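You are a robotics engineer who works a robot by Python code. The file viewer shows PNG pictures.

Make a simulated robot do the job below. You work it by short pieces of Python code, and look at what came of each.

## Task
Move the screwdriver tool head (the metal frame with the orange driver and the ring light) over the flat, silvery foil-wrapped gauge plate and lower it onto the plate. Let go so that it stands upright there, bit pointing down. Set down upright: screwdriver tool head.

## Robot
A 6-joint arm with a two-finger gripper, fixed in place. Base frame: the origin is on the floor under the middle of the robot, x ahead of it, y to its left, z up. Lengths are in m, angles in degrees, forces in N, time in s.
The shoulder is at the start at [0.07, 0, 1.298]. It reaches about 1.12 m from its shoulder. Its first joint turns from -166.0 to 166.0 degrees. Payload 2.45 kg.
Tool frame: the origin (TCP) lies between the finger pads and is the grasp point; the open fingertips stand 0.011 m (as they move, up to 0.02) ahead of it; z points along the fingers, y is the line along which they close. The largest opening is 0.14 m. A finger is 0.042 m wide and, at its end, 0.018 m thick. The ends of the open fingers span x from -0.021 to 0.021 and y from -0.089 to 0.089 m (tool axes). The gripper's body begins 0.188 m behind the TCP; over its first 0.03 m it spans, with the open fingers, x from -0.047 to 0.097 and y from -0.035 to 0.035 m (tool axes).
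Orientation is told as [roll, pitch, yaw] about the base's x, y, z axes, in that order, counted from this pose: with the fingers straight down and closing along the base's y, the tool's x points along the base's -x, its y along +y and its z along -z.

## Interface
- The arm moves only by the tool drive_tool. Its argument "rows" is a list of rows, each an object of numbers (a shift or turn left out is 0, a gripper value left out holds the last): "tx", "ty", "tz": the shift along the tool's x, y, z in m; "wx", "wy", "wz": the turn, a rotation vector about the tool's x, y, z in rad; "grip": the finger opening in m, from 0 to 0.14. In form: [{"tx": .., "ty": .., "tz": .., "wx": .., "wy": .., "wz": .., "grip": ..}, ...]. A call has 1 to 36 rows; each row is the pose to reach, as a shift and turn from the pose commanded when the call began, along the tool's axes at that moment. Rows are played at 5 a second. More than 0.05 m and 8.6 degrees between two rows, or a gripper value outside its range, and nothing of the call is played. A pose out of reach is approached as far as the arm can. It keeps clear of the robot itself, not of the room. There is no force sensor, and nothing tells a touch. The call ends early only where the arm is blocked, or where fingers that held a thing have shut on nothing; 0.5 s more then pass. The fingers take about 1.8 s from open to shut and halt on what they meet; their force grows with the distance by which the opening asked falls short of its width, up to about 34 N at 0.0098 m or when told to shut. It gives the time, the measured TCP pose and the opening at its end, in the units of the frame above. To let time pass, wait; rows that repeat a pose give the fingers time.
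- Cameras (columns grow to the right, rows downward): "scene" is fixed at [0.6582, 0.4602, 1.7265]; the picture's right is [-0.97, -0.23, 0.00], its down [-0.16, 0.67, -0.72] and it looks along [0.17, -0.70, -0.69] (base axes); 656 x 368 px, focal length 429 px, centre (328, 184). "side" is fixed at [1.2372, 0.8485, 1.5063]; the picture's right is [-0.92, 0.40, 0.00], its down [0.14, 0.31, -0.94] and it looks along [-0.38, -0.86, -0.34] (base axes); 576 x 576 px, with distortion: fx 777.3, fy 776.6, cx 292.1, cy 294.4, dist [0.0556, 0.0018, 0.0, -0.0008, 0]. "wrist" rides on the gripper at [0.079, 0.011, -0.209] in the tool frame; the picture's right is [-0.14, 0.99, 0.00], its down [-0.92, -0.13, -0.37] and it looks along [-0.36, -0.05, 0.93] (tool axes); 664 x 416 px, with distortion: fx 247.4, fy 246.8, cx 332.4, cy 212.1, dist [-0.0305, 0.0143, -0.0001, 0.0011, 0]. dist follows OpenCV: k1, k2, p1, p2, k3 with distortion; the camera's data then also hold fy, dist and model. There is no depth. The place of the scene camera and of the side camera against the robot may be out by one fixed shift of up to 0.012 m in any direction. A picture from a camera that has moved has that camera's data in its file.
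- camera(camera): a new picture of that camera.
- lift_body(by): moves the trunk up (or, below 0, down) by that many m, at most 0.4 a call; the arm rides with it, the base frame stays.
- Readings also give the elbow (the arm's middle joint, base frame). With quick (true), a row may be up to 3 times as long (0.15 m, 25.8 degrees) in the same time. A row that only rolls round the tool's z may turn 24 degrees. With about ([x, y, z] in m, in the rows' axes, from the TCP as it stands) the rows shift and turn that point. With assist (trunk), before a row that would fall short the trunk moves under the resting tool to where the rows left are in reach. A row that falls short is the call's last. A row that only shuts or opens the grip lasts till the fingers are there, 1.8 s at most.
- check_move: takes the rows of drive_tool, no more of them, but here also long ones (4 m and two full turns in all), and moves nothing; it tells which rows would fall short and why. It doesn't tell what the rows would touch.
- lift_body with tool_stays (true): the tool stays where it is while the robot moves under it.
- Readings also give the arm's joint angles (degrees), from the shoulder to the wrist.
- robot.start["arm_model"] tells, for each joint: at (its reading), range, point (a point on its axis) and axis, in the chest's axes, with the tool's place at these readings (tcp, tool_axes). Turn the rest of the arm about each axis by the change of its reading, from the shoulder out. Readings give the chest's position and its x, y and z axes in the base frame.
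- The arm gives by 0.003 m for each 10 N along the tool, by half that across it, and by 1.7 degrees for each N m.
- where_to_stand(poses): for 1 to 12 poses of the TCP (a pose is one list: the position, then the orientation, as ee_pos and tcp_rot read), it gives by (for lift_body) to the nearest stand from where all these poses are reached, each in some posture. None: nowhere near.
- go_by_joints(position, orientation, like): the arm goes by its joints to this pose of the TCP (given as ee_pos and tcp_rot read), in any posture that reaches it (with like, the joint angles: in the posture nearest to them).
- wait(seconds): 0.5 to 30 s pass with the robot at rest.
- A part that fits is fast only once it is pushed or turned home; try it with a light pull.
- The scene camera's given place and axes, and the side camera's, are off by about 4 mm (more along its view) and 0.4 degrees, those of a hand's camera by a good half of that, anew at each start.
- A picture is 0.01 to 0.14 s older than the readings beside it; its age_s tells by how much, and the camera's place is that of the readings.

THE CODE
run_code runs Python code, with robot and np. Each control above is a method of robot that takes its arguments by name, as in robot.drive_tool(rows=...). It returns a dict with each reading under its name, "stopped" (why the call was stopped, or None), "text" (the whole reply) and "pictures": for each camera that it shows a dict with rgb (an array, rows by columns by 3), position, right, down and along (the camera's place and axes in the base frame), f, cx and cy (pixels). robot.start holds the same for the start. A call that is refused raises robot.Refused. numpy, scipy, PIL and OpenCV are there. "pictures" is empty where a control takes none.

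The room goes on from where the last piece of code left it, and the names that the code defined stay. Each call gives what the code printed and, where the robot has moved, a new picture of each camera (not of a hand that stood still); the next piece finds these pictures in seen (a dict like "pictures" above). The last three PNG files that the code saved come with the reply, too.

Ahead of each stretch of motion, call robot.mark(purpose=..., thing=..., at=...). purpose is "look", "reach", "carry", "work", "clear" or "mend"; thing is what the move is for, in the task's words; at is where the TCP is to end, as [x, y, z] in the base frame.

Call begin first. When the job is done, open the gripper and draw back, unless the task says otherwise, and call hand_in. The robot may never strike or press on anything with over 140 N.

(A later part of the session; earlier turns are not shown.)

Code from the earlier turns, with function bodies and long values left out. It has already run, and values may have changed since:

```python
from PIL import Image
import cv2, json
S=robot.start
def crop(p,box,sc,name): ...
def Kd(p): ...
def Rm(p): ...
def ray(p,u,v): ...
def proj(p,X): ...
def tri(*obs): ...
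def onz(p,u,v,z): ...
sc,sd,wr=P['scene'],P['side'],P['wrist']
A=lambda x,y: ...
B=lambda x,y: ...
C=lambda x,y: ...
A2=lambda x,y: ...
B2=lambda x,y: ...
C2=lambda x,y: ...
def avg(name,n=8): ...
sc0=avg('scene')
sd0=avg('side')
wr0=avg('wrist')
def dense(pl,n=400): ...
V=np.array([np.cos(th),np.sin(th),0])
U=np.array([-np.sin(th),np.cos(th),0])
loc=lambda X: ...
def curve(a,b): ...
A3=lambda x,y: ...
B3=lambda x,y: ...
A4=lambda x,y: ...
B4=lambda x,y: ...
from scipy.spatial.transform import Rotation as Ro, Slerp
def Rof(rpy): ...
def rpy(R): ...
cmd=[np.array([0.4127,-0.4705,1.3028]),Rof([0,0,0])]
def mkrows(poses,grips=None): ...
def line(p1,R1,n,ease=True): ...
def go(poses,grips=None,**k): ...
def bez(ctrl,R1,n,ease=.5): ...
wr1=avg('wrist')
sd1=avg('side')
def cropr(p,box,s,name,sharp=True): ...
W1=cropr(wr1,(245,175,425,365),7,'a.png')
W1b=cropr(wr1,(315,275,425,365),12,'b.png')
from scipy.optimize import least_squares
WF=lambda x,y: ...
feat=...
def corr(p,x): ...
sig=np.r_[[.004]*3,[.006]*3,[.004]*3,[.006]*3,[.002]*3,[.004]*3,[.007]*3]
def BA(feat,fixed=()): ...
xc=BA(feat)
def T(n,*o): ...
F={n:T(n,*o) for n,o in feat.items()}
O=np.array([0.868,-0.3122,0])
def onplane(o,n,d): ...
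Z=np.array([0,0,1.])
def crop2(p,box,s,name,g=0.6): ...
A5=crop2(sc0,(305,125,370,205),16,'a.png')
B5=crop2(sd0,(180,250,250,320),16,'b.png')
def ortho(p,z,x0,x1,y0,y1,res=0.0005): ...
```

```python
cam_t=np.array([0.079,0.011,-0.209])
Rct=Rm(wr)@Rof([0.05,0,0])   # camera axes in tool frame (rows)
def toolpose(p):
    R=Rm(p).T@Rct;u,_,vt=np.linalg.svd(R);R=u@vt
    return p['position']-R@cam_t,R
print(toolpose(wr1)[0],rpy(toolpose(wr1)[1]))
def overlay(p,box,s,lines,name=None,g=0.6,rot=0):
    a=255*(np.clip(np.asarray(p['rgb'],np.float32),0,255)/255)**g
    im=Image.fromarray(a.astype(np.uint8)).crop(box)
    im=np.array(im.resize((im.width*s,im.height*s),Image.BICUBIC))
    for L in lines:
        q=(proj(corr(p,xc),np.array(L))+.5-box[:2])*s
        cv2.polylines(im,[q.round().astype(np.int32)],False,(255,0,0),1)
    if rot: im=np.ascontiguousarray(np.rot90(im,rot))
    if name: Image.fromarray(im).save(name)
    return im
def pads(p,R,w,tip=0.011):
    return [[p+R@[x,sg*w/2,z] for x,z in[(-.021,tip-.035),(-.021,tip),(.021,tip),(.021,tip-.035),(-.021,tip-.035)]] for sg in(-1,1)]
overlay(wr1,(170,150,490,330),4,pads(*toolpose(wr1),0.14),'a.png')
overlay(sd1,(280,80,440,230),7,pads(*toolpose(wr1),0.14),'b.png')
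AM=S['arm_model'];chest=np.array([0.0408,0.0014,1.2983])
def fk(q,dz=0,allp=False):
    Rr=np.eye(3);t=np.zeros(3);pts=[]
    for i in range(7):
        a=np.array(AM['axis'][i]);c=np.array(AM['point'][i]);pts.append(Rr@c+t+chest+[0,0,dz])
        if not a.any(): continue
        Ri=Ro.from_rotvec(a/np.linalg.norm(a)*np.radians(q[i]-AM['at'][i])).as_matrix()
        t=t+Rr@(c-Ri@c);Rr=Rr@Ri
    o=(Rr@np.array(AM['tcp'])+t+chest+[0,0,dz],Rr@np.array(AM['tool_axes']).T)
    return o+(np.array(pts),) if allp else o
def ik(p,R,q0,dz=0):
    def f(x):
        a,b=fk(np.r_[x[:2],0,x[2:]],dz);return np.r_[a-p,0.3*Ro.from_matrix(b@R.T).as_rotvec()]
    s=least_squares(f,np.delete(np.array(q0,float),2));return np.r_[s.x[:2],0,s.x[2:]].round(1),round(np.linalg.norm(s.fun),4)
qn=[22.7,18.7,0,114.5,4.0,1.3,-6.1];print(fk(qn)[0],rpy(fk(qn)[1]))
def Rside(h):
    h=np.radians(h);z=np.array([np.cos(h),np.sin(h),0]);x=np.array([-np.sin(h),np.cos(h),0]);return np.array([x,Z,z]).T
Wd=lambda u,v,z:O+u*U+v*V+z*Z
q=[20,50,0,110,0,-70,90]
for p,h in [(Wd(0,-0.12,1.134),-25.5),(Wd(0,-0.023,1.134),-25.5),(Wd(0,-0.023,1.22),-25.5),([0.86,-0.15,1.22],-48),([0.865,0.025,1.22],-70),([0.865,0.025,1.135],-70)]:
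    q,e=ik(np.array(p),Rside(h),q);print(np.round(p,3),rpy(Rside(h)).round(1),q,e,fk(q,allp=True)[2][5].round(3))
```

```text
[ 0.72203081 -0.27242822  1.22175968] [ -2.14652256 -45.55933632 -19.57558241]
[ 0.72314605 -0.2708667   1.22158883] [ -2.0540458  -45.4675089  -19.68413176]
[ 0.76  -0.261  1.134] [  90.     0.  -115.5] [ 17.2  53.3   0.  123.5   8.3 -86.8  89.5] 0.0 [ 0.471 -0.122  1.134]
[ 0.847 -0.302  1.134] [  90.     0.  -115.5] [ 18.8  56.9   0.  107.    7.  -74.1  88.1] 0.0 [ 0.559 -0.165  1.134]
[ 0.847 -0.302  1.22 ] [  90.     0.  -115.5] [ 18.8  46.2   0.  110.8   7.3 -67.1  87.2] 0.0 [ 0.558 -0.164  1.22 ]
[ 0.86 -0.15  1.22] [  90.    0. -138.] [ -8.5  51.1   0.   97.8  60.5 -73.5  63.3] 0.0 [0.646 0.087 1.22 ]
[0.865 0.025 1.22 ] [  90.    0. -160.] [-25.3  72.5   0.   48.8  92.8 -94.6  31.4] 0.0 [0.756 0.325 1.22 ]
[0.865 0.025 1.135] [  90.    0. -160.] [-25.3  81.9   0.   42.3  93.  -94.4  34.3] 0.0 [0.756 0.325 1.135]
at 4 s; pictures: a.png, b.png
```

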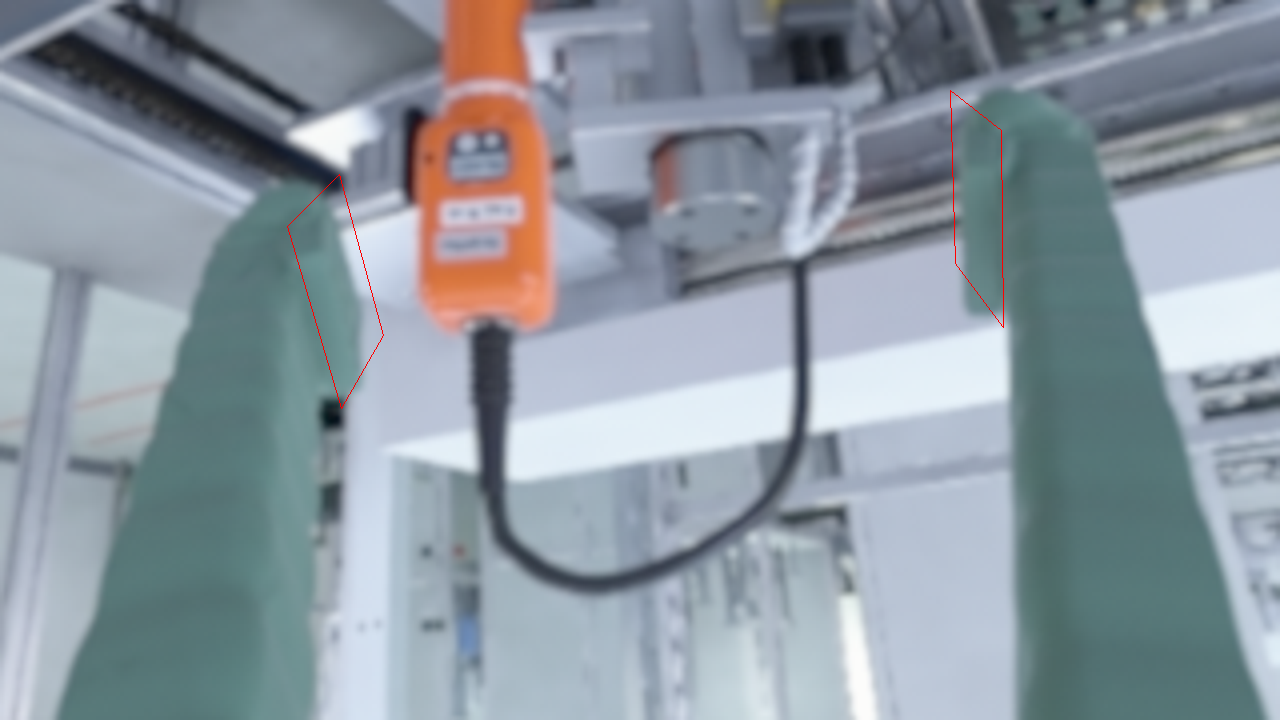

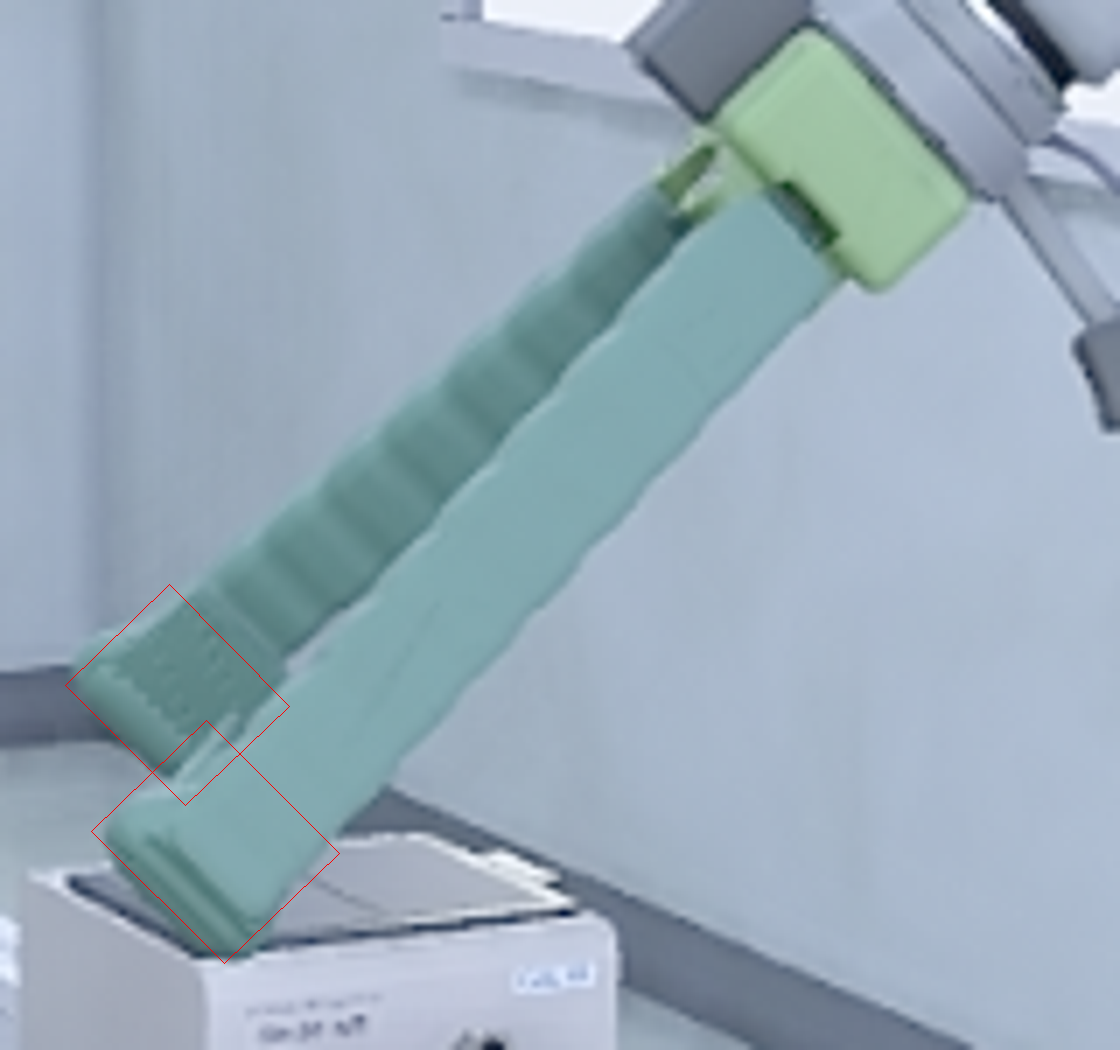

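```python
cmd[0],cmd[1]=np.array([0.7229,-0.2716,1.2222]),Rof([-2.1,-45.5,-19.7])
pre=Wd(0,-0.095,1.136);Rg=Rside(-25.5)
ps=line(pre,Rg,16)
print(robot.check_move(rows=mkrows(ps))['text'])
qg,e=ik(pre,Rg,[17,53,0,123,8,-86,89]);print(pre,qg)
pj=[]
for s in np.linspace(0,1,17):
    p,R,pts=fk(np.array(qn)*(1-s)+qg*s,allp=True);pj.append((p,R))
    print(round(s,2),loc(p),'f-',(p+R@[0,-.089,.011]).round(3),loc(p+R@[0,-.089,.011])[:2],'cam',(p+R@[.1,0,-.2]).round(3),'wr',pts[5].round(3))
print(robot.check_move(rows=mkrows(pj[1:]))['text'])
```

```text
would fall short: row 1, 2, 3, 4, 5, 6, 7, 8, 9, 10, 11, 12, 13, 14, 15, 16 (row 1: the arm can't take that pose from this posture; short by 0.003 m and 3.0 degrees; another posture of the arm reaches the last pose; with assist the robot looks for a place from which the rows are in reach)
[ 0.7822544  -0.27130145  1.136     ] [ 17.7  53.7   0.  119.6   7.9 -83.3  89.1]
0.0 [-0.0251 -0.1485  1.2216] f- [ 0.698 -0.357  1.216] [-0.1134 -0.134 ] cam [ 0.525 -0.193  1.29 ] wr [ 0.512 -0.183  1.446]
0.06 [-0.0226 -0.1342  1.2128] f- [ 0.707 -0.358  1.201] [-0.1111 -0.1257] cam [ 0.541 -0.185  1.271] wr [ 0.517 -0.182  1.426]
0.12 [-0.0202 -0.1212  1.2045] f- [ 0.715 -0.359  1.186] [-0.1079 -0.1182] cam [ 0.556 -0.178  1.254] wr [ 0.521 -0.181  1.406]
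0.19 [-0.0181 -0.1097  1.1966] f- [ 0.723 -0.358  1.171] [-0.104  -0.1114] cam [ 0.571 -0.171  1.237] wr [ 0.524 -0.179  1.386]
0.25 [-0.0161 -0.0996  1.1892] f- [ 0.73  -0.356  1.156] [-0.0993 -0.1053] cam [ 0.585 -0.164  1.222] wr [ 0.526 -0.177  1.365]
0.31 [-0.0142 -0.091   1.1821] f- [ 0.738 -0.354  1.142] [-0.0938 -0.0997] cam [ 0.599 -0.157  1.208] wr [ 0.528 -0.175  1.345]
0.38 [-0.0125 -0.0839  1.1756] f- [ 0.745 -0.351  1.128] [-0.0876 -0.0947] cam [ 0.611 -0.15   1.195] wr [ 0.528 -0.173  1.325]
0.44 [-0.011  -0.0782  1.1695] f- [ 0.752 -0.346  1.115] [-0.0808 -0.0903] cam [ 0.623 -0.144  1.184] wr [ 0.528 -0.17   1.305]
0.5 [-0.0095 -0.0741  1.1638] f- [ 0.758 -0.341  1.102] [-0.0734 -0.0864] cam [ 0.633 -0.138  1.174] wr [ 0.527 -0.167  1.286]
0.56 [-0.0082 -0.0715  1.1587] f- [ 0.765 -0.335  1.091] [-0.0654 -0.0831] cam [ 0.641 -0.132  1.165] wr [ 0.526 -0.163  1.266]
0.62 [-0.0069 -0.0704  1.1539] f- [ 0.771 -0.329  1.08 ] [-0.057  -0.0805] cam [ 0.648 -0.126  1.158] wr [ 0.523 -0.16   1.246]
0.69 [-0.0058 -0.0708  1.1497] f- [ 0.776 -0.322  1.071] [-0.0481 -0.0787] cam [ 0.653 -0.12   1.152] wr [ 0.52  -0.156  1.227]
0.75 [-0.0046 -0.0727  1.1459] f- [ 0.781 -0.314  1.063] [-0.039  -0.0777] cam [ 0.655 -0.115  1.147] wr [ 0.516 -0.152  1.208]
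0.81 [-0.0035 -0.076   1.1426] f- [ 0.785 -0.305  1.057] [-0.0295 -0.0776] cam [ 0.656 -0.11   1.143] wr [ 0.512 -0.147  1.19 ]
0.88 [-0.0024 -0.0809  1.1397] f- [ 0.789 -0.296  1.052] [-0.0198 -0.0786] cam [ 0.655 -0.105  1.14 ] wr [ 0.506 -0.143  1.171]
0.94 [-0.0013 -0.0873  1.1373] f- [ 0.791 -0.286  1.048] [-0.01   -0.0807] cam [ 0.651 -0.1    1.137] wr [ 0.5   -0.138  1.153]
1.0 [-1.0000e-04 -9.5100e-02  1.1353e+00] f- [ 0.792 -0.276  1.046] [-0.0001 -0.0842] cam [ 0.645 -0.095  1.136] wr [ 0.493 -0.133  1.136]
every row is in reach
at 4 s; pictures: scene, wrist, side
```

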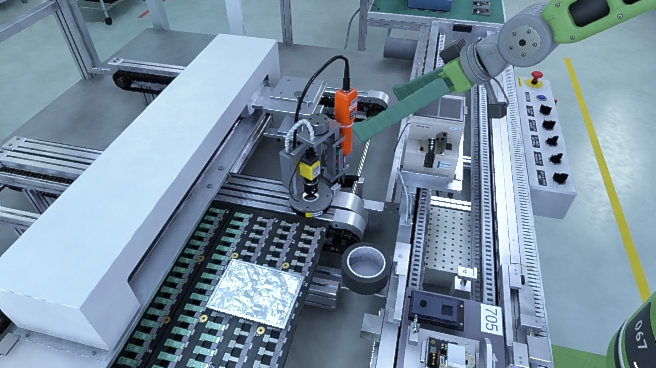

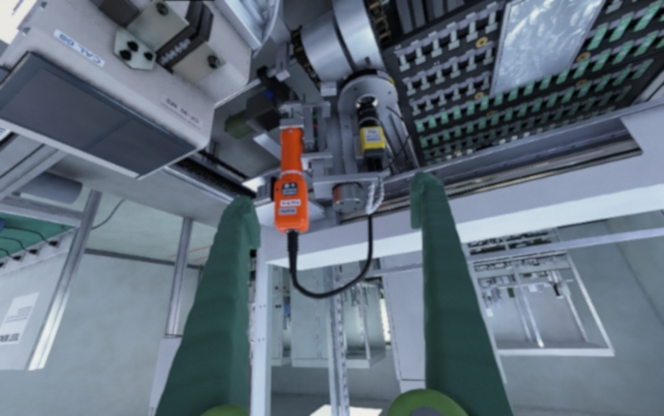

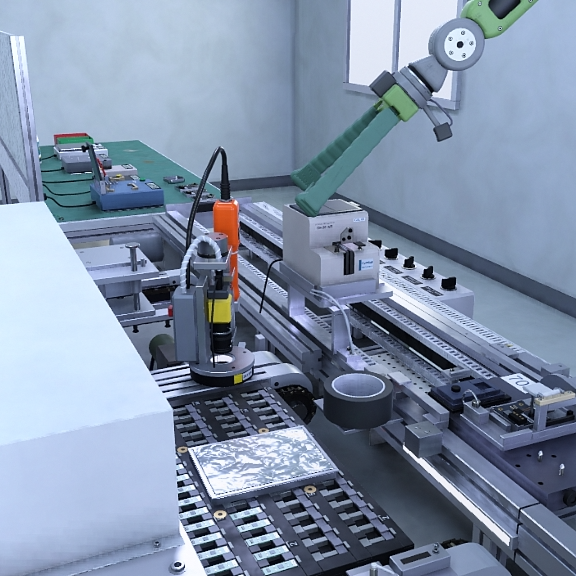

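```python
pre=Wd(0,-0.075,1.135);qg,e=ik(pre,Rg,qg)
p0=fk(qn)[0];pj=[];n=16
for i in range(1,n+1):
    s=i/n;s=0.7*s+0.3*np.sin(s*np.pi/2)
    q=np.array(qn)*(1-s)+qg*s
    sp=1-(1-s)**1.6;pt=p0+(pre-p0)*sp
    def f(x):
        qq=q.copy();qq[[0,1,3]]=x;return fk(qq)[0]-pt
    q[[0,1,3]]=least_squares(f,q[[0,1,3]]).x
    pj.append(fk(q));p,R=pj[-1];print(q.round(1),loc(p),(p+R@[0,-.089,.011]).round(3))
pj[-1]=(pre,Rg)
gr=list(np.linspace(0.14,0.06,13)[1:])+[0.06]*4
c=robot.check_move(rows=mkrows(pj,gr))['text'];print(c)
if c.startswith('every'):
    robot.mark(purpose='reach',thing='screwdriver tool head',at=pre.tolist())
    r=go(pj,gr)
    wr2=avg('wrist');sc2=avg('scene');sd2=avg('side')
    tp=toolpose(wr2);print(tp[0],loc(tp[0]),rpy(tp[1]))
    overlay(wr2,(200,110,440,330),5,pads(*tp,0.06,0.019),'a.png',rot=1)
    overlay(sd2,(170,210,300,320),9,pads(*tp,0.06,0.019),'b.png')
```

```text
[ 22.3  20.4   0.  116.    4.3  -4.7   0.8] [-0.0222 -0.1401  1.2117] [ 0.701 -0.355  1.199]
[ 21.9  22.2   0.  117.3   4.5 -10.7   7.8] [-0.0195 -0.1321  1.2023] [ 0.704 -0.352  1.182]
[ 21.5  24.2   0.  118.4   4.8 -16.6  14.6] [-0.0169 -0.1246  1.1934] [ 0.708 -0.349  1.164]
[ 21.1  26.3   0.  119.2   5.  -22.5  21.4] [-0.0145 -0.1175  1.1851] [ 0.713 -0.344  1.148]
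[ 20.7  28.5   0.  119.9   5.3 -28.3  28.1] [-0.0123 -0.111   1.1774] [ 0.719 -0.34   1.132]
[ 20.4  30.8   0.  120.4   5.5 -33.9  34.6] [-0.0102 -0.105   1.1703] [ 0.726 -0.335  1.117]
[ 20.   33.2   0.  120.7   5.8 -39.5  41. ] [-0.0084 -0.0995  1.1639] [ 0.734 -0.329  1.103]
[ 19.7  35.7   0.  120.8   6.  -44.9  47.2] [-0.0067 -0.0946  1.1581] [ 0.742 -0.324  1.091]
[ 19.4  38.2   0.  120.7   6.3 -50.1  53.3] [-0.0052 -0.0903  1.153 ] [ 0.751 -0.318  1.08 ]
[ 19.1  40.7   0.  120.5   6.5 -55.1  59.1] [-0.0039 -0.0865  1.1485] [ 0.76  -0.313  1.07 ]
[ 18.9  43.1   0.  120.    6.7 -59.9  64.7] [-0.0028 -0.0832  1.1447] [ 0.769 -0.307  1.063]
[ 18.6  45.6   0.  119.5   6.9 -64.6  70. ] [-0.0019 -0.0805  1.1415] [ 0.779 -0.302  1.056]
[ 18.4  47.9   0.  118.8   7.1 -69.   75.1] [-1.1000e-03 -7.8300e-02  1.1389e+00] [ 0.787 -0.298  1.052]
[ 18.3  50.2   0.  118.    7.3 -73.1  79.9] [-6.0000e-04 -7.6700e-02  1.1369e+00] [ 0.796 -0.293  1.048]
[ 18.1  52.4   0.  117.1   7.4 -77.1  84.5] [-2.0000e-04 -7.5500e-02  1.1356e+00] [ 0.803 -0.289  1.046]
[ 18.   54.5   0.  116.2   7.6 -80.8  88.8] [ 0.    -0.075  1.135] [ 0.81  -0.285  1.046]
every row is in reach
time_s: 7.2
ee_pos: [0.799, -0.2805, 1.1357]
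tcp_rot: [90.1, 0.4, -115.4]
opening: 0.0601
joint angles: [18.1, 54.5, 0.0, 116.3, 7.4, -80.9, 89.1]
elbow: [0.4143, -0.1129, 1.5075]
joints allow a turn about the tool's z of: [80.0, -260.0]
trunk travel left (down, up): [-0.108, 0.122]
chest position: [0.0408, 0.0012, 1.2983]
chest axes: [[1.0, 0.0, 0.0], [0.0, 1.0, 0.0002], [0.0, -0.0002, 1.0]]
[ 0.79960783 -0.28163048  1.13583057] [-0.0019 -0.0749  1.1358] [  90.09384767    0.22617927 -115.27091251]
at 7 s; pictures: scene, wrist, side, a.png, b.png
```

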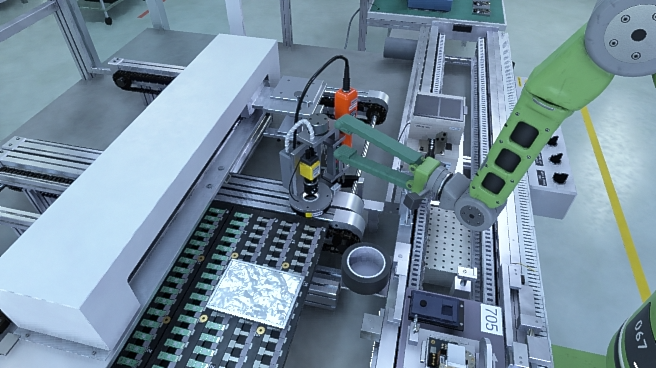

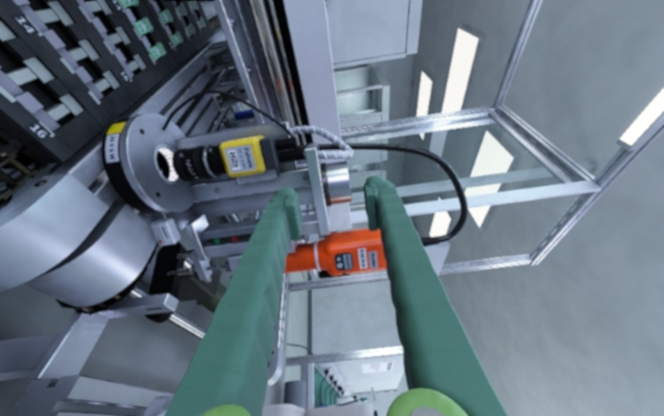

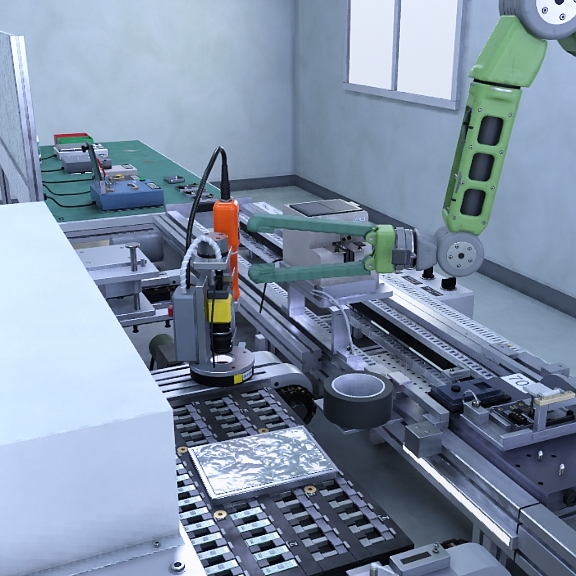

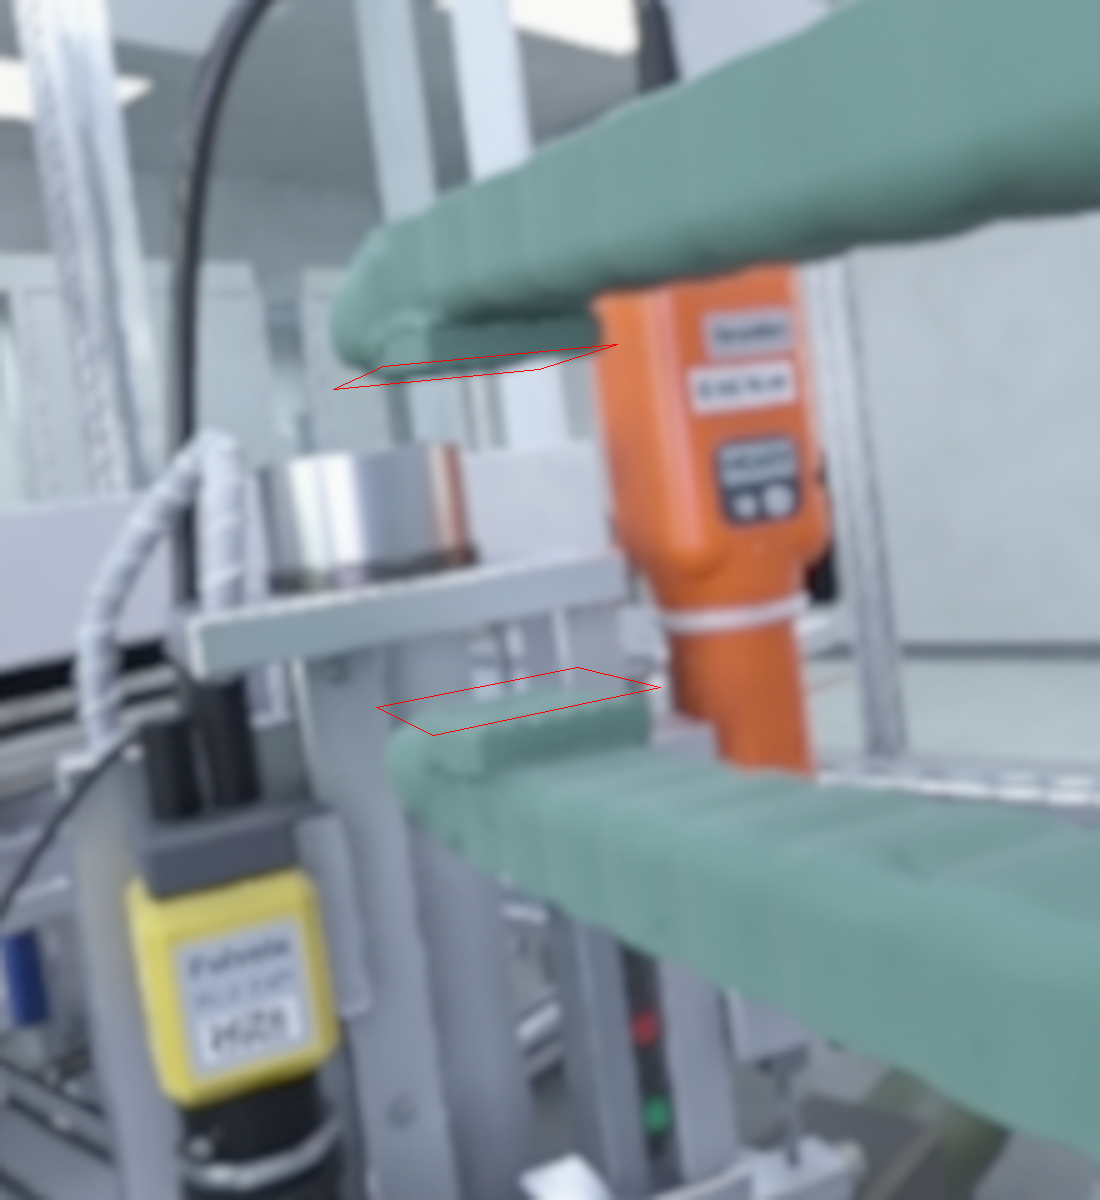

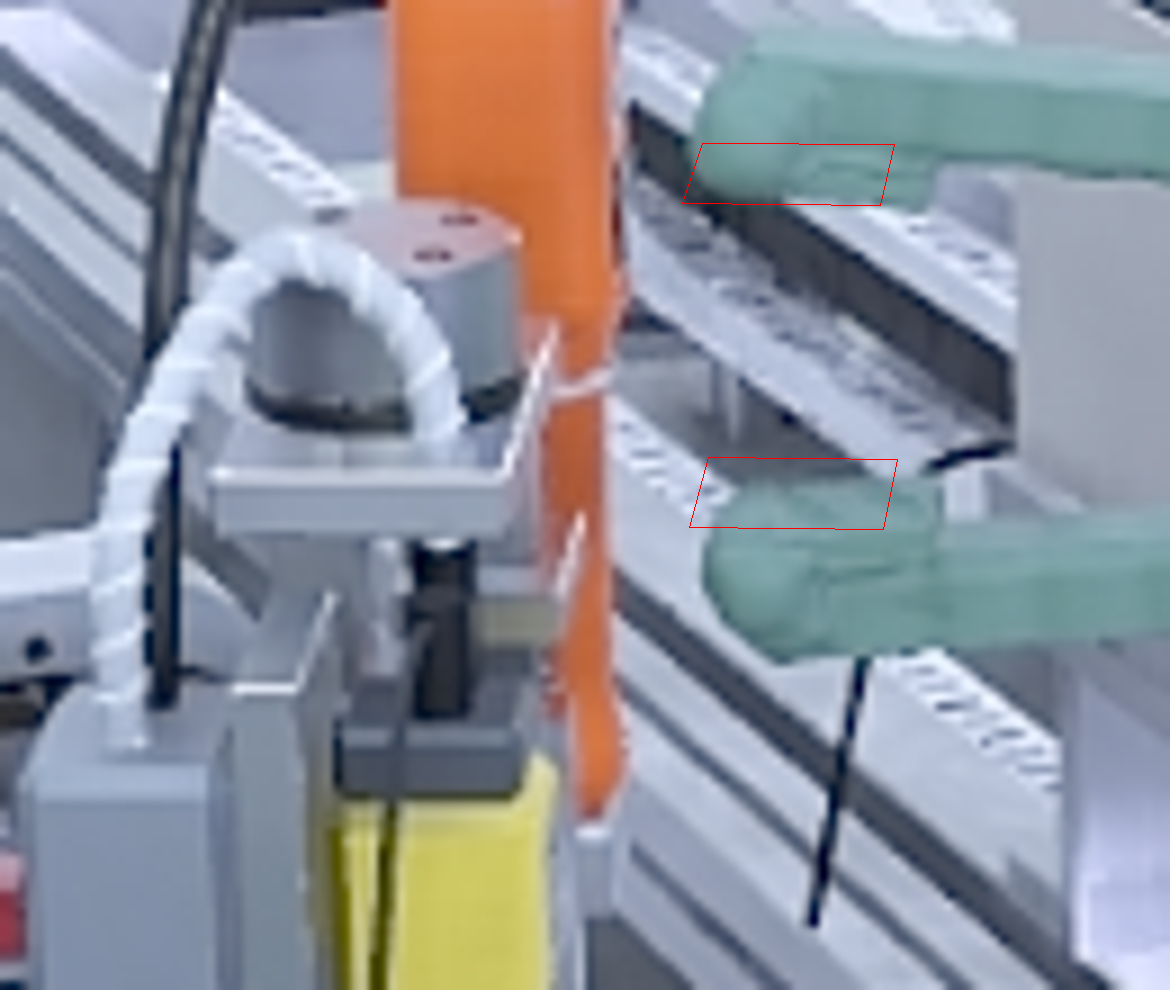

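```python
def crop9(p,box,s,name,g=0.7,sharp=1.0):
    a=np.asarray(p['rgb'],np.float32);a=a+sharp*(a-cv2.GaussianBlur(a,(0,0),1.2))
    a=255*(np.clip(a,0,255)/255)**g
    im=Image.fromarray(a.astype(np.uint8)).crop(box)
    im=np.array(im.resize((im.width*s,im.height*s),Image.BICUBIC));Image.fromarray(np.ascontiguousarray(np.rot90(im))).save(name)
    return lambda x,y:(p,box[2]-y/s-.5,box[1]+x/s-.5)
W2=lambda x,y:(wr2,440-y/5-.5,110+x/5-.5)
W2a=crop9(wr2,(255,125,365,245),10,'a.png')
W2b=crop9(wr2,(90,95,280,305),6,'b.png')
cw2=corr(wr2,xc)
for n in F:
    u,v=proj(cw2,F[n])[0]+.5
    print(n,'a',np.round([(v-125)*10,(365-u)*10]),'b',np.round([(v-95)*6,(280-u)*6]))
crop2(sc2,(290,95,390,185),11,'c.png',0.8)
```

```text
driver top a [1238. -235.] b [ 923. -651.]
fl near a [493. 175.] b [ 476. -405.]
fl right a [709. 150.] b [ 605. -420.]
fl far a [653. 158.] b [ 572. -415.]
fl left a [466. 185.] b [ 460. -399.]
rh1 a [  83. 2253.] b [230. 842.]
rh2 a [ 713. 2091.] b [608. 745.]
tp near a [255. 512.] b [ 333. -203.]
tp far a [1110.  375.] b [ 846. -285.]
sl top near a [923. 805.] b [734. -27.]
sl bot near a [1013. 1764.] b [788. 548.]
y br a [ 222. 1476.] b [313. 376.]
ring yellow a [  52. 2520.] b [ 211. 1002.]
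post a [1803. 1952.] b [1262.  661.]
red a [1161. 1315.] b [877. 279.]
g1 a [1134. 1091.] b [860. 145.]
g2 a [1183. 1496.] b [890. 388.]
w1 a [-2359.  3274.] b [-1235.  1455.]
w2 a [-3350.  5864.] b [-1830.  3009.]
w3 a [-4.75413026e+08  4.24167354e+08] b [-2.85247635e+08  2.54499902e+08]
w4 a [-80182.  57530.] b [-47929.  34008.]
c_fl a [-2816.  3454.] b [-1510.  1562.]
c_fr a [-14669.  22467.] b [-8621. 12970.]
c_nr a [ 2.04654113e+09 -2.01253266e+09] b [ 1.22792486e+09 -1.20752011e+09]
c_nl a [-32659.  23571.] b [-19415.  13633.]
at 7 s; pictures: a.png, b.png, c.png
```

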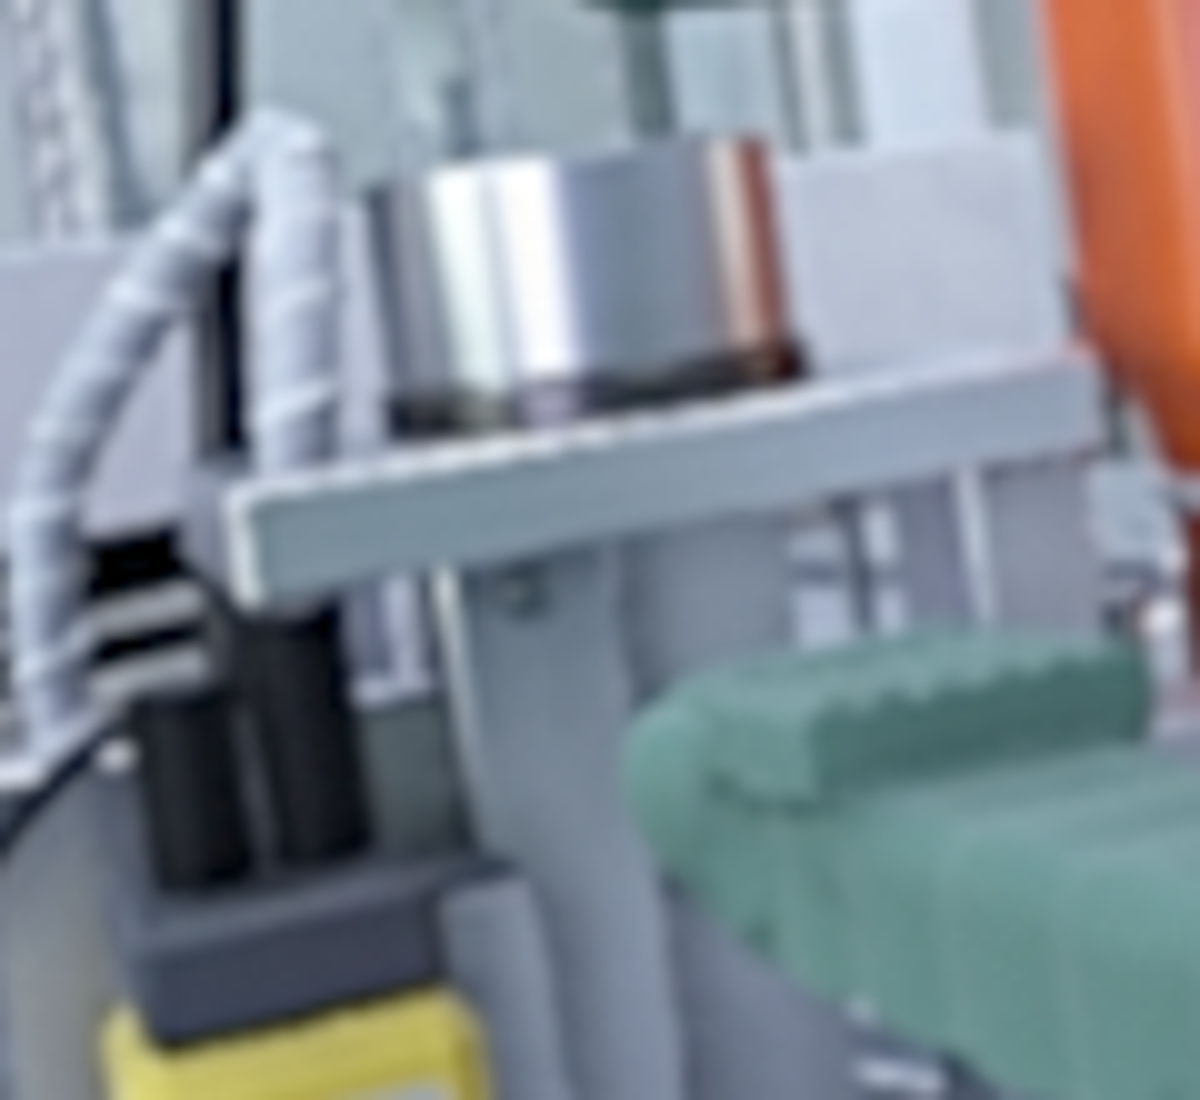

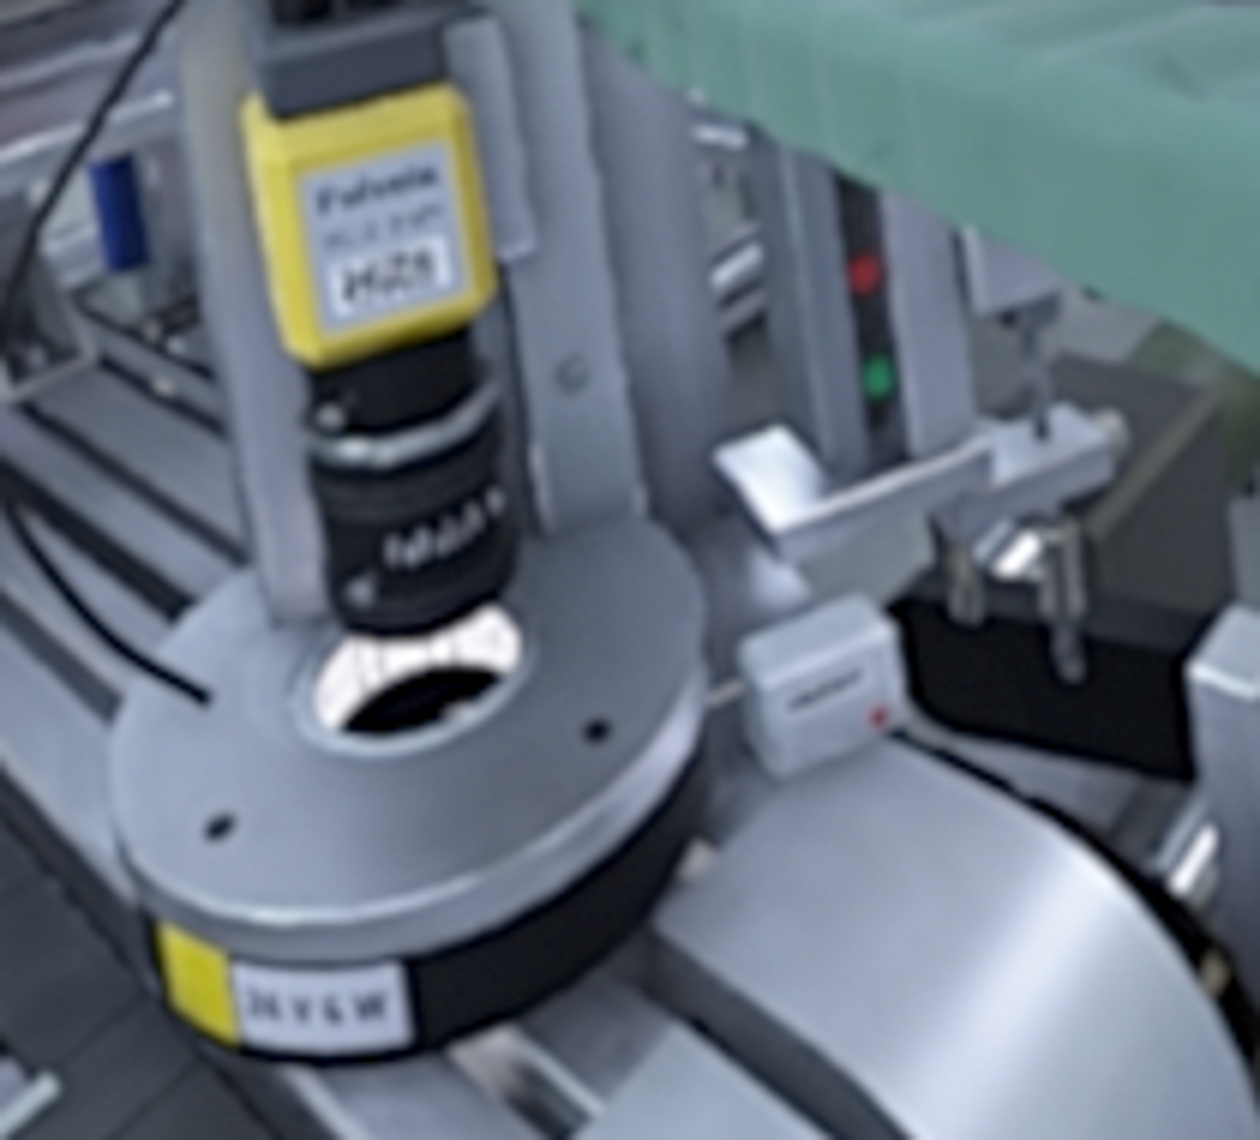

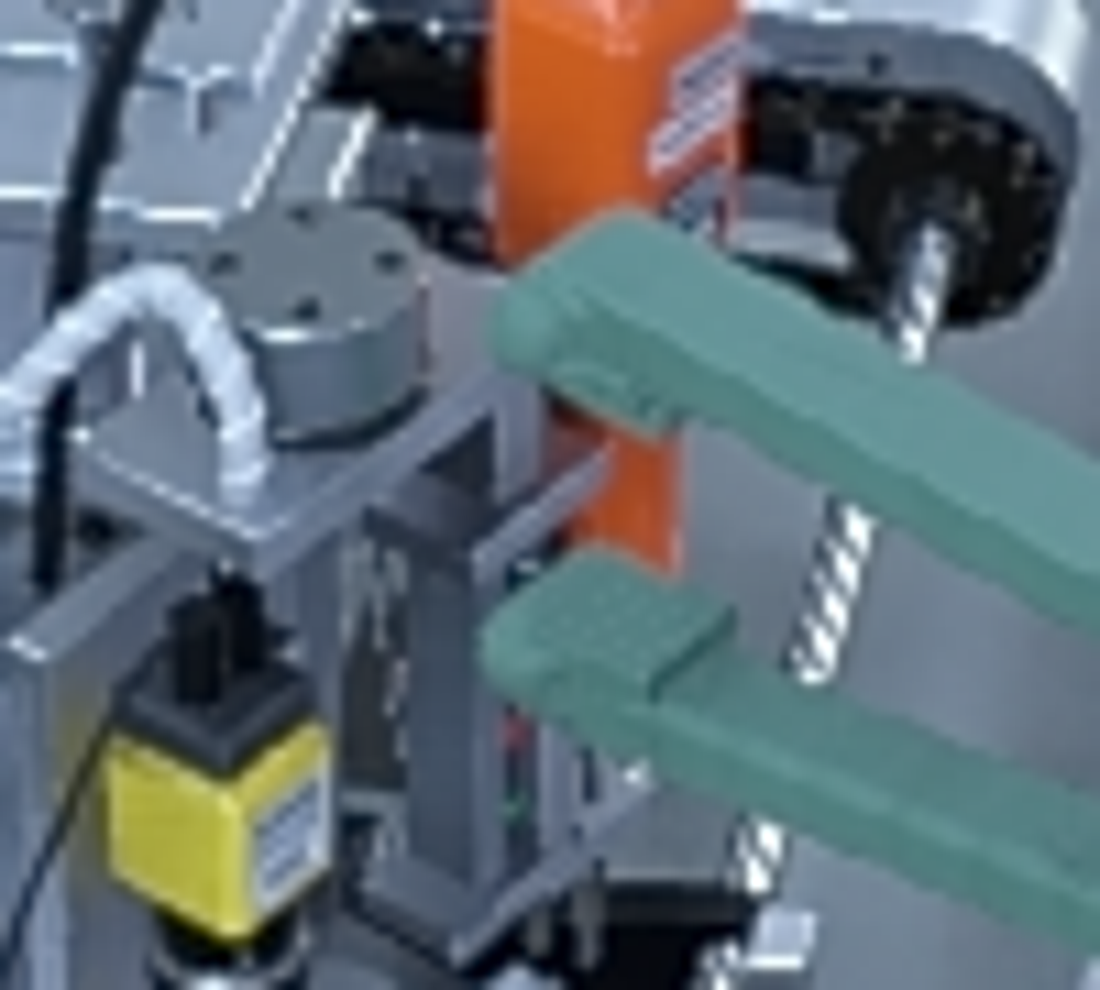

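```python
feat['rh1'].append(W2b(220,828));feat['rh2'].append(W2b(597,730))
feat['tp near'].append(W2a(238,497));feat['tp far'].append(W2a(1095,352))
feat['sl bot near'].append(W2b(775,532));feat['red'].append(W2b(864,270));feat['g2'].append(W2b(878,378))
feat['ring yellow'].append(W2b(200,982));feat['y br'].append(W2b(305,365))
feat['col bolt']=[W1(505,798),W2b(570,375)]
feat['led']=[W1b(302,686),W2b(880,717)]
feat['bit']=[W1b(688,642),W2b(1072,682)]
feat['rod']=[A3(690,817),W1b(538,568),W2b(968,622)]
xc=BA(feat)
F={n:T(n,*o) for n,o in feat.items()}
T('col foot L',W1(477,892),W2b(550,532));T('col foot R',W1(560,897),W2b(642,512))
T('brk top',W1(445,578),W2a(525,882));T('brk bot',W1(462,735),W2b(535,255))
for v in(0,0.004,0.008):
    print(v,'col L',onplane(W2a(450,590),V,v),'col R',onplane(W2a(615,560),V,v),'bolt',onplane(W2a(520,590),V,v),'post R',onplane(W2a(790,560),V,v),onplane(W1(625,700),V,v),onplane(A5(255,400),V,v))
print('flange top',onplane(W2a(570,157),V,-0.024),'plate under',onplane(W2a(650,538),V,-0.025),'plate top',onplane(W2a(640,420),V,-0.025))
print('ring bottom',onplane(W2b(235,1042),V,-0.0545))
T('ring yellow br',B3(578,1135),W2b(237,1043))
T('ring yellow bl',B3(520,1148),W2b(170,1003))
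T('tag bl',W1b(160,708),W2b(778,782))
T('pad rear corner',W2a(812,715),(sc2,290+652/11-.5,95+675/11-.5),(sd2,170+925/9-.5,210+530/9-.5))
```

```text
22.660586666196355 [[-0.0009 -0.0019 -0.0018]
 [-0.0003  0.003   0.0041]
 [ 0.0006  0.0025 -0.0002]
 [-0.001  -0.001  -0.0015]
 [ 0.0006  0.002   0.0027]
 [ 0.0001  0.0028  0.0008]
 [-0.0009  0.0012 -0.0095]]
driver top [ 0.8192 -0.3854  1.1947] [-0.0871 -0.0125  1.1947] [[0.1, -0.1], [-0.1, 0.0], [-0.1, -0.1], [0.2, -0.1]]
fl near [ 0.8643 -0.2966  1.1558] [ 0.0125 -0.0101  1.1558] [[-0.0, -0.0], [0.1, 0.3], [-0.0, 0.2]]
fl right [ 0.852  -0.3182  1.1555] [-0.0123 -0.0119  1.1555] [[-0.0, 0.1], [-0.0, -0.0], [-0.0, 0.1]]
fl far [ 0.8731 -0.3287  1.1561] [-0.0127  0.0117  1.1561] [[-0.0, -0.1], [0.0, 0.0], [0.0, -0.1]]
fl left [ 0.8851 -0.3087  1.1557] [0.0105 0.0139 1.1557] [[0.0, 0.1], [-0.1, 0.2]]
rh1 [ 0.872  -0.2179  0.9634] [ 0.0868 -0.037   0.9634] [[-0.0, -0.0], [-0.1, -0.0], [-0.0, -0.3], [0.2, -0.1]]
rh2 [ 0.8351 -0.2666  0.9636] [ 0.027  -0.0493  0.9636] [[0.0, 0.0], [-0.0, -0.0], [-0.1, -0.0], [-0.1, -0.1]]
tp near [ 0.8655 -0.2611  1.1244] [ 0.045  -0.0243  1.1244] [[0.4, 0.3], [-0.7, -0.2], [0.2, -0.0], [0.2, -0.0]]
tp far [ 0.8234 -0.3498  1.124 ] [-0.0531 -0.0241  1.124 ] [[-0.2, -0.7], [0.4, 0.0], [0.0, -0.6], [-0.5, -0.3]]
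sl top near [ 0.8347 -0.3207  1.0799] [-0.022  -0.0264  1.0799] [[-0.2, 0.4], [0.1, -0.3], [-0.3, 0.1]]
sl bot near [ 0.8375 -0.3172  0.9682] [-0.0176 -0.0254  0.9682] [[0.0, -0.1], [0.1, 0.1], [-0.4, 0.2]]
y br [ 0.8669 -0.2421  1.0309] [ 0.0628 -0.0312  1.0309] [[0.1, 0.1], [-0.1, 0.1], [-0.1, 0.0], [0.3, -0.2]]
ring yellow [ 0.8673 -0.2091  0.9463] [ 0.0928 -0.045   0.9463] [[0.1, 0.0], [0.3, 0.3], [-0.1, 0.7], [-0.3, -0.0]]
post [ 0.7681 -0.3667  0.9413] [-0.0922 -0.0667  0.9413] [[-0.2, -0.1], [0.2, 0.1], [-0.1, -0.0]]
red [ 0.8295 -0.3441  1.0114] [-0.0454 -0.021   1.0114] [[0.1, 0.4], [-0.1, 0.5], [0.1, 0.2]]
g1 [ 0.8297 -0.3446  1.0389] [-0.0457 -0.0206  1.0389] [[0.0, -0.0], [0.0, -0.0]]
g2 [ 0.8297 -0.3442  0.9887] [-0.0454 -0.0208  0.9887] [[-0.0, 0.0], [0.0, -0.1], [0.1, 0.1]]
w1 [ 1.001  -0.0648  0.9304] [0.2806 0.0135 0.9304] [[0.1, 0.1], [-0.1, 0.0], [-0.1, 0.0], [0.0, 0.1]]
w2 [ 0.881  -0.0659  0.931 ] [ 0.2279 -0.0943  0.931 ] [[0.1, -0.1], [-0.1, 0.1], [-0.0, 0.4], [0.2, -0.8]]
w3 [0.8806 0.0936 0.932 ] [ 0.3717 -0.1633  0.932 ] [[0.0, 0.4], [0.5, -0.2], [-0.3, 0.3]]
w4 [1.0006 0.0955 0.9308] [ 0.4251 -0.0558  0.9308] [[0.0, 0.1], [0.0, 0.0], [0.1, 0.0], [-0.4, 0.1]]
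c_fl [ 0.9993 -0.0487  0.9403] [0.2944 0.0051 0.9403] [[0.1, -0.5], [-1.1, -0.1], [0.1, -0.5], [0.4, -0.2]]
c_fr [ 0.8297 -0.0425  0.9396] [ 0.2269 -0.1507  0.9396] [[0.2, -0.1], [0.0, 0.3], [0.0, 0.2]]
c_nr [0.8356 0.0819 0.9402] [ 0.3418 -0.1989  0.9402] [[0.0, -0.3], [-0.6, 0.2], [0.3, -0.3]]
c_nl [1.0044 0.075  0.9398] [ 0.4082 -0.0436  0.9398] [[-0.3, -0.1], [0.4, 0.1], [-0.3, -0.9], [-0.3, 1.7]]
col bolt [ 0.8759 -0.3037  0.9963] [0.0111 0.0035 0.9963] [[0.1, 0.1], [-0.1, 0.2]]
led [ 0.815  -0.3149  0.9421] [-0.0253 -0.0467  0.9421] [[0.0, 0.0], [-0.1, 0.0]]
bit [ 0.8223 -0.3877  0.8984] [-0.0878 -0.0087  0.8984] [[-0.2, -0.4], [0.4, -0.4]]
rod [ 0.8269 -0.3616  0.9266] [-0.0623 -0.0158  0.9266] [[-0.2, -0.0], [0.4, -0.0], [-0.0, 0.9]]
col foot L [ 0.8761 -0.2931  0.969 ] [ 2.07e-02 -9.00e-04  9.69e-01] [[0.0, -0.0], [-0.0, -0.0]]
col foot R [ 0.8701 -0.3133  0.9631] [-1.000e-04  2.400e-03  9.631e-01] [[0.4, 0.5], [-0.6, 0.7]]
brk top [ 0.8686 -0.2928  1.074 ] [ 0.0178 -0.0078  1.074 ] [[0.2, 0.1], [-0.2, 0.3]]
brk bot [ 0.8661 -0.2916  1.029 ] [ 0.0178 -0.0106  1.029 ] [[-0.1, -0.1], [0.1, -0.2]]
0 col L [ 0.0203 -0.      1.1075] col R [5.0000e-04 0.0000e+00 1.1074e+00] bolt [0.0122 0.     1.106 ] post R [-0.0211 -0.      1.1035] [-0.0223 -0.      1.0277] [-0.0089 -0.      1.061 ]
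0.004 col L [0.0196 0.004  1.1069] col R [-6.0000e-04  4.0000e-03  1.1069e+00] bolt [0.0114 0.004  1.1054] post R [-0.0225  0.004   1.1029] [-0.0223  0.004   1.0245] [-0.0136  0.004   1.056 ]
0.008 col L [0.0188 0.008  1.1063] col R [-0.0016  0.008   1.1063] bolt [0.0105 0.008  1.1048] post R [-0.0238  0.008   1.1023] [-0.0222  0.008   1.0213] [-0.0183  0.008   1.051 ]
flange top [ 0.0054 -0.024   1.1544] plate under [ 0.0027 -0.025   1.1126] plate top [ 0.002  -0.025   1.1254]
ring bottom [ 0.0886 -0.0545  0.9433]
ring yellow br [ 0.8603 -0.2102  0.9391] [ 0.0887 -0.0509  0.9391] [[-0.3, -0.3], [-0.9, -0.1]]
ring yellow bl [ 0.8751 -0.207   0.9399] [ 0.098  -0.0389  0.9399] [[-0.1, -0.1], [-0.3, -0.0]]
tag bl [ 0.8253 -0.2969  0.9375] [-0.0046 -0.0451  0.9375] [[-0.0, -0.1], [0.1, -0.1]]
pad rear corner [ 0.7847 -0.2603  1.1054] [ 0.011  -0.0975  1.1054] [[-0.6, 0.7], [-0.5, 0.0], [0.3, -0.4]]
at 7 s; pictures: none, as the robot has not moved
```

```python
robot.mark(purpose='reach',thing='screwdriver tool head',at=Wd(0,-0.021,1.135).tolist())
r=go(line(Wd(0.001,-0.030,1.135),Rg,6))
def shift(a,b,box):
    g=lambda p:np.asarray(p['rgb'],np.float32).mean(2)[box[1]:box[3],box[0]:box[2]].copy()
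    w=np.eye(2,3,dtype=np.float32)
    try: c,w=cv2.findTransformECC(g(a),g(b),w,cv2.MOTION_TRANSLATION,(3,100,1e-5),None,1)
    except Exception as e: return None
    return w[:,2].round(2),round(c,3)
wr3=avg('wrist');sc3=avg('scene');sd3=avg('side')
print(shift(sd2,sd3,(200,140,236,215)),shift(sd2,sd3,(175,290,235,350)))
tp=toolpose(wr3);print(tp[0],loc(tp[0]),rpy(tp[1]),loc(np.array(r['ee_pos'])))
crop9(wr3,(240,115,400,285),7,'a.png')
overlay(sd3,(170,210,300,320),9,[],'b.png')
_=crop2(sc3,(290,95,390,185),11,'c.png',0.8)
```

```text
time_s: 8.9
ee_pos: [0.8411, -0.2984, 1.133]
tcp_rot: [90.1, 0.3, -115.4]
opening: 0.0601
joint angles: [18.5, 56.5, 0.0, 108.4, 7.1, -75.1, 88.4]
elbow: [0.4208, -0.1181, 1.4947]
joints allow a turn about the tool's z of: [80.0, -260.0]
trunk travel left (down, up): [-0.108, 0.122]
chest position: [0.0407, 0.0014, 1.2983]
chest axes: [[1.0, 0.0, 0.0001], [0.0, 1.0, 0.0], [-0.0001, 0.0, 1.0]]
(array([-0.  , -0.02], dtype=float32), 0.998) (array([0.01, 0.02], dtype=float32), 0.998)
[ 0.83971863 -0.29920655  1.13495586] [-4.000e-04 -3.110e-02  1.135e+00] [  90.09837349    0.14725091 -115.47866906] [ 9.000e-04 -3.020e-02  1.133e+00]
at 9 s; pictures: scene, wrist, side, a.png, b.png, c.png
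```

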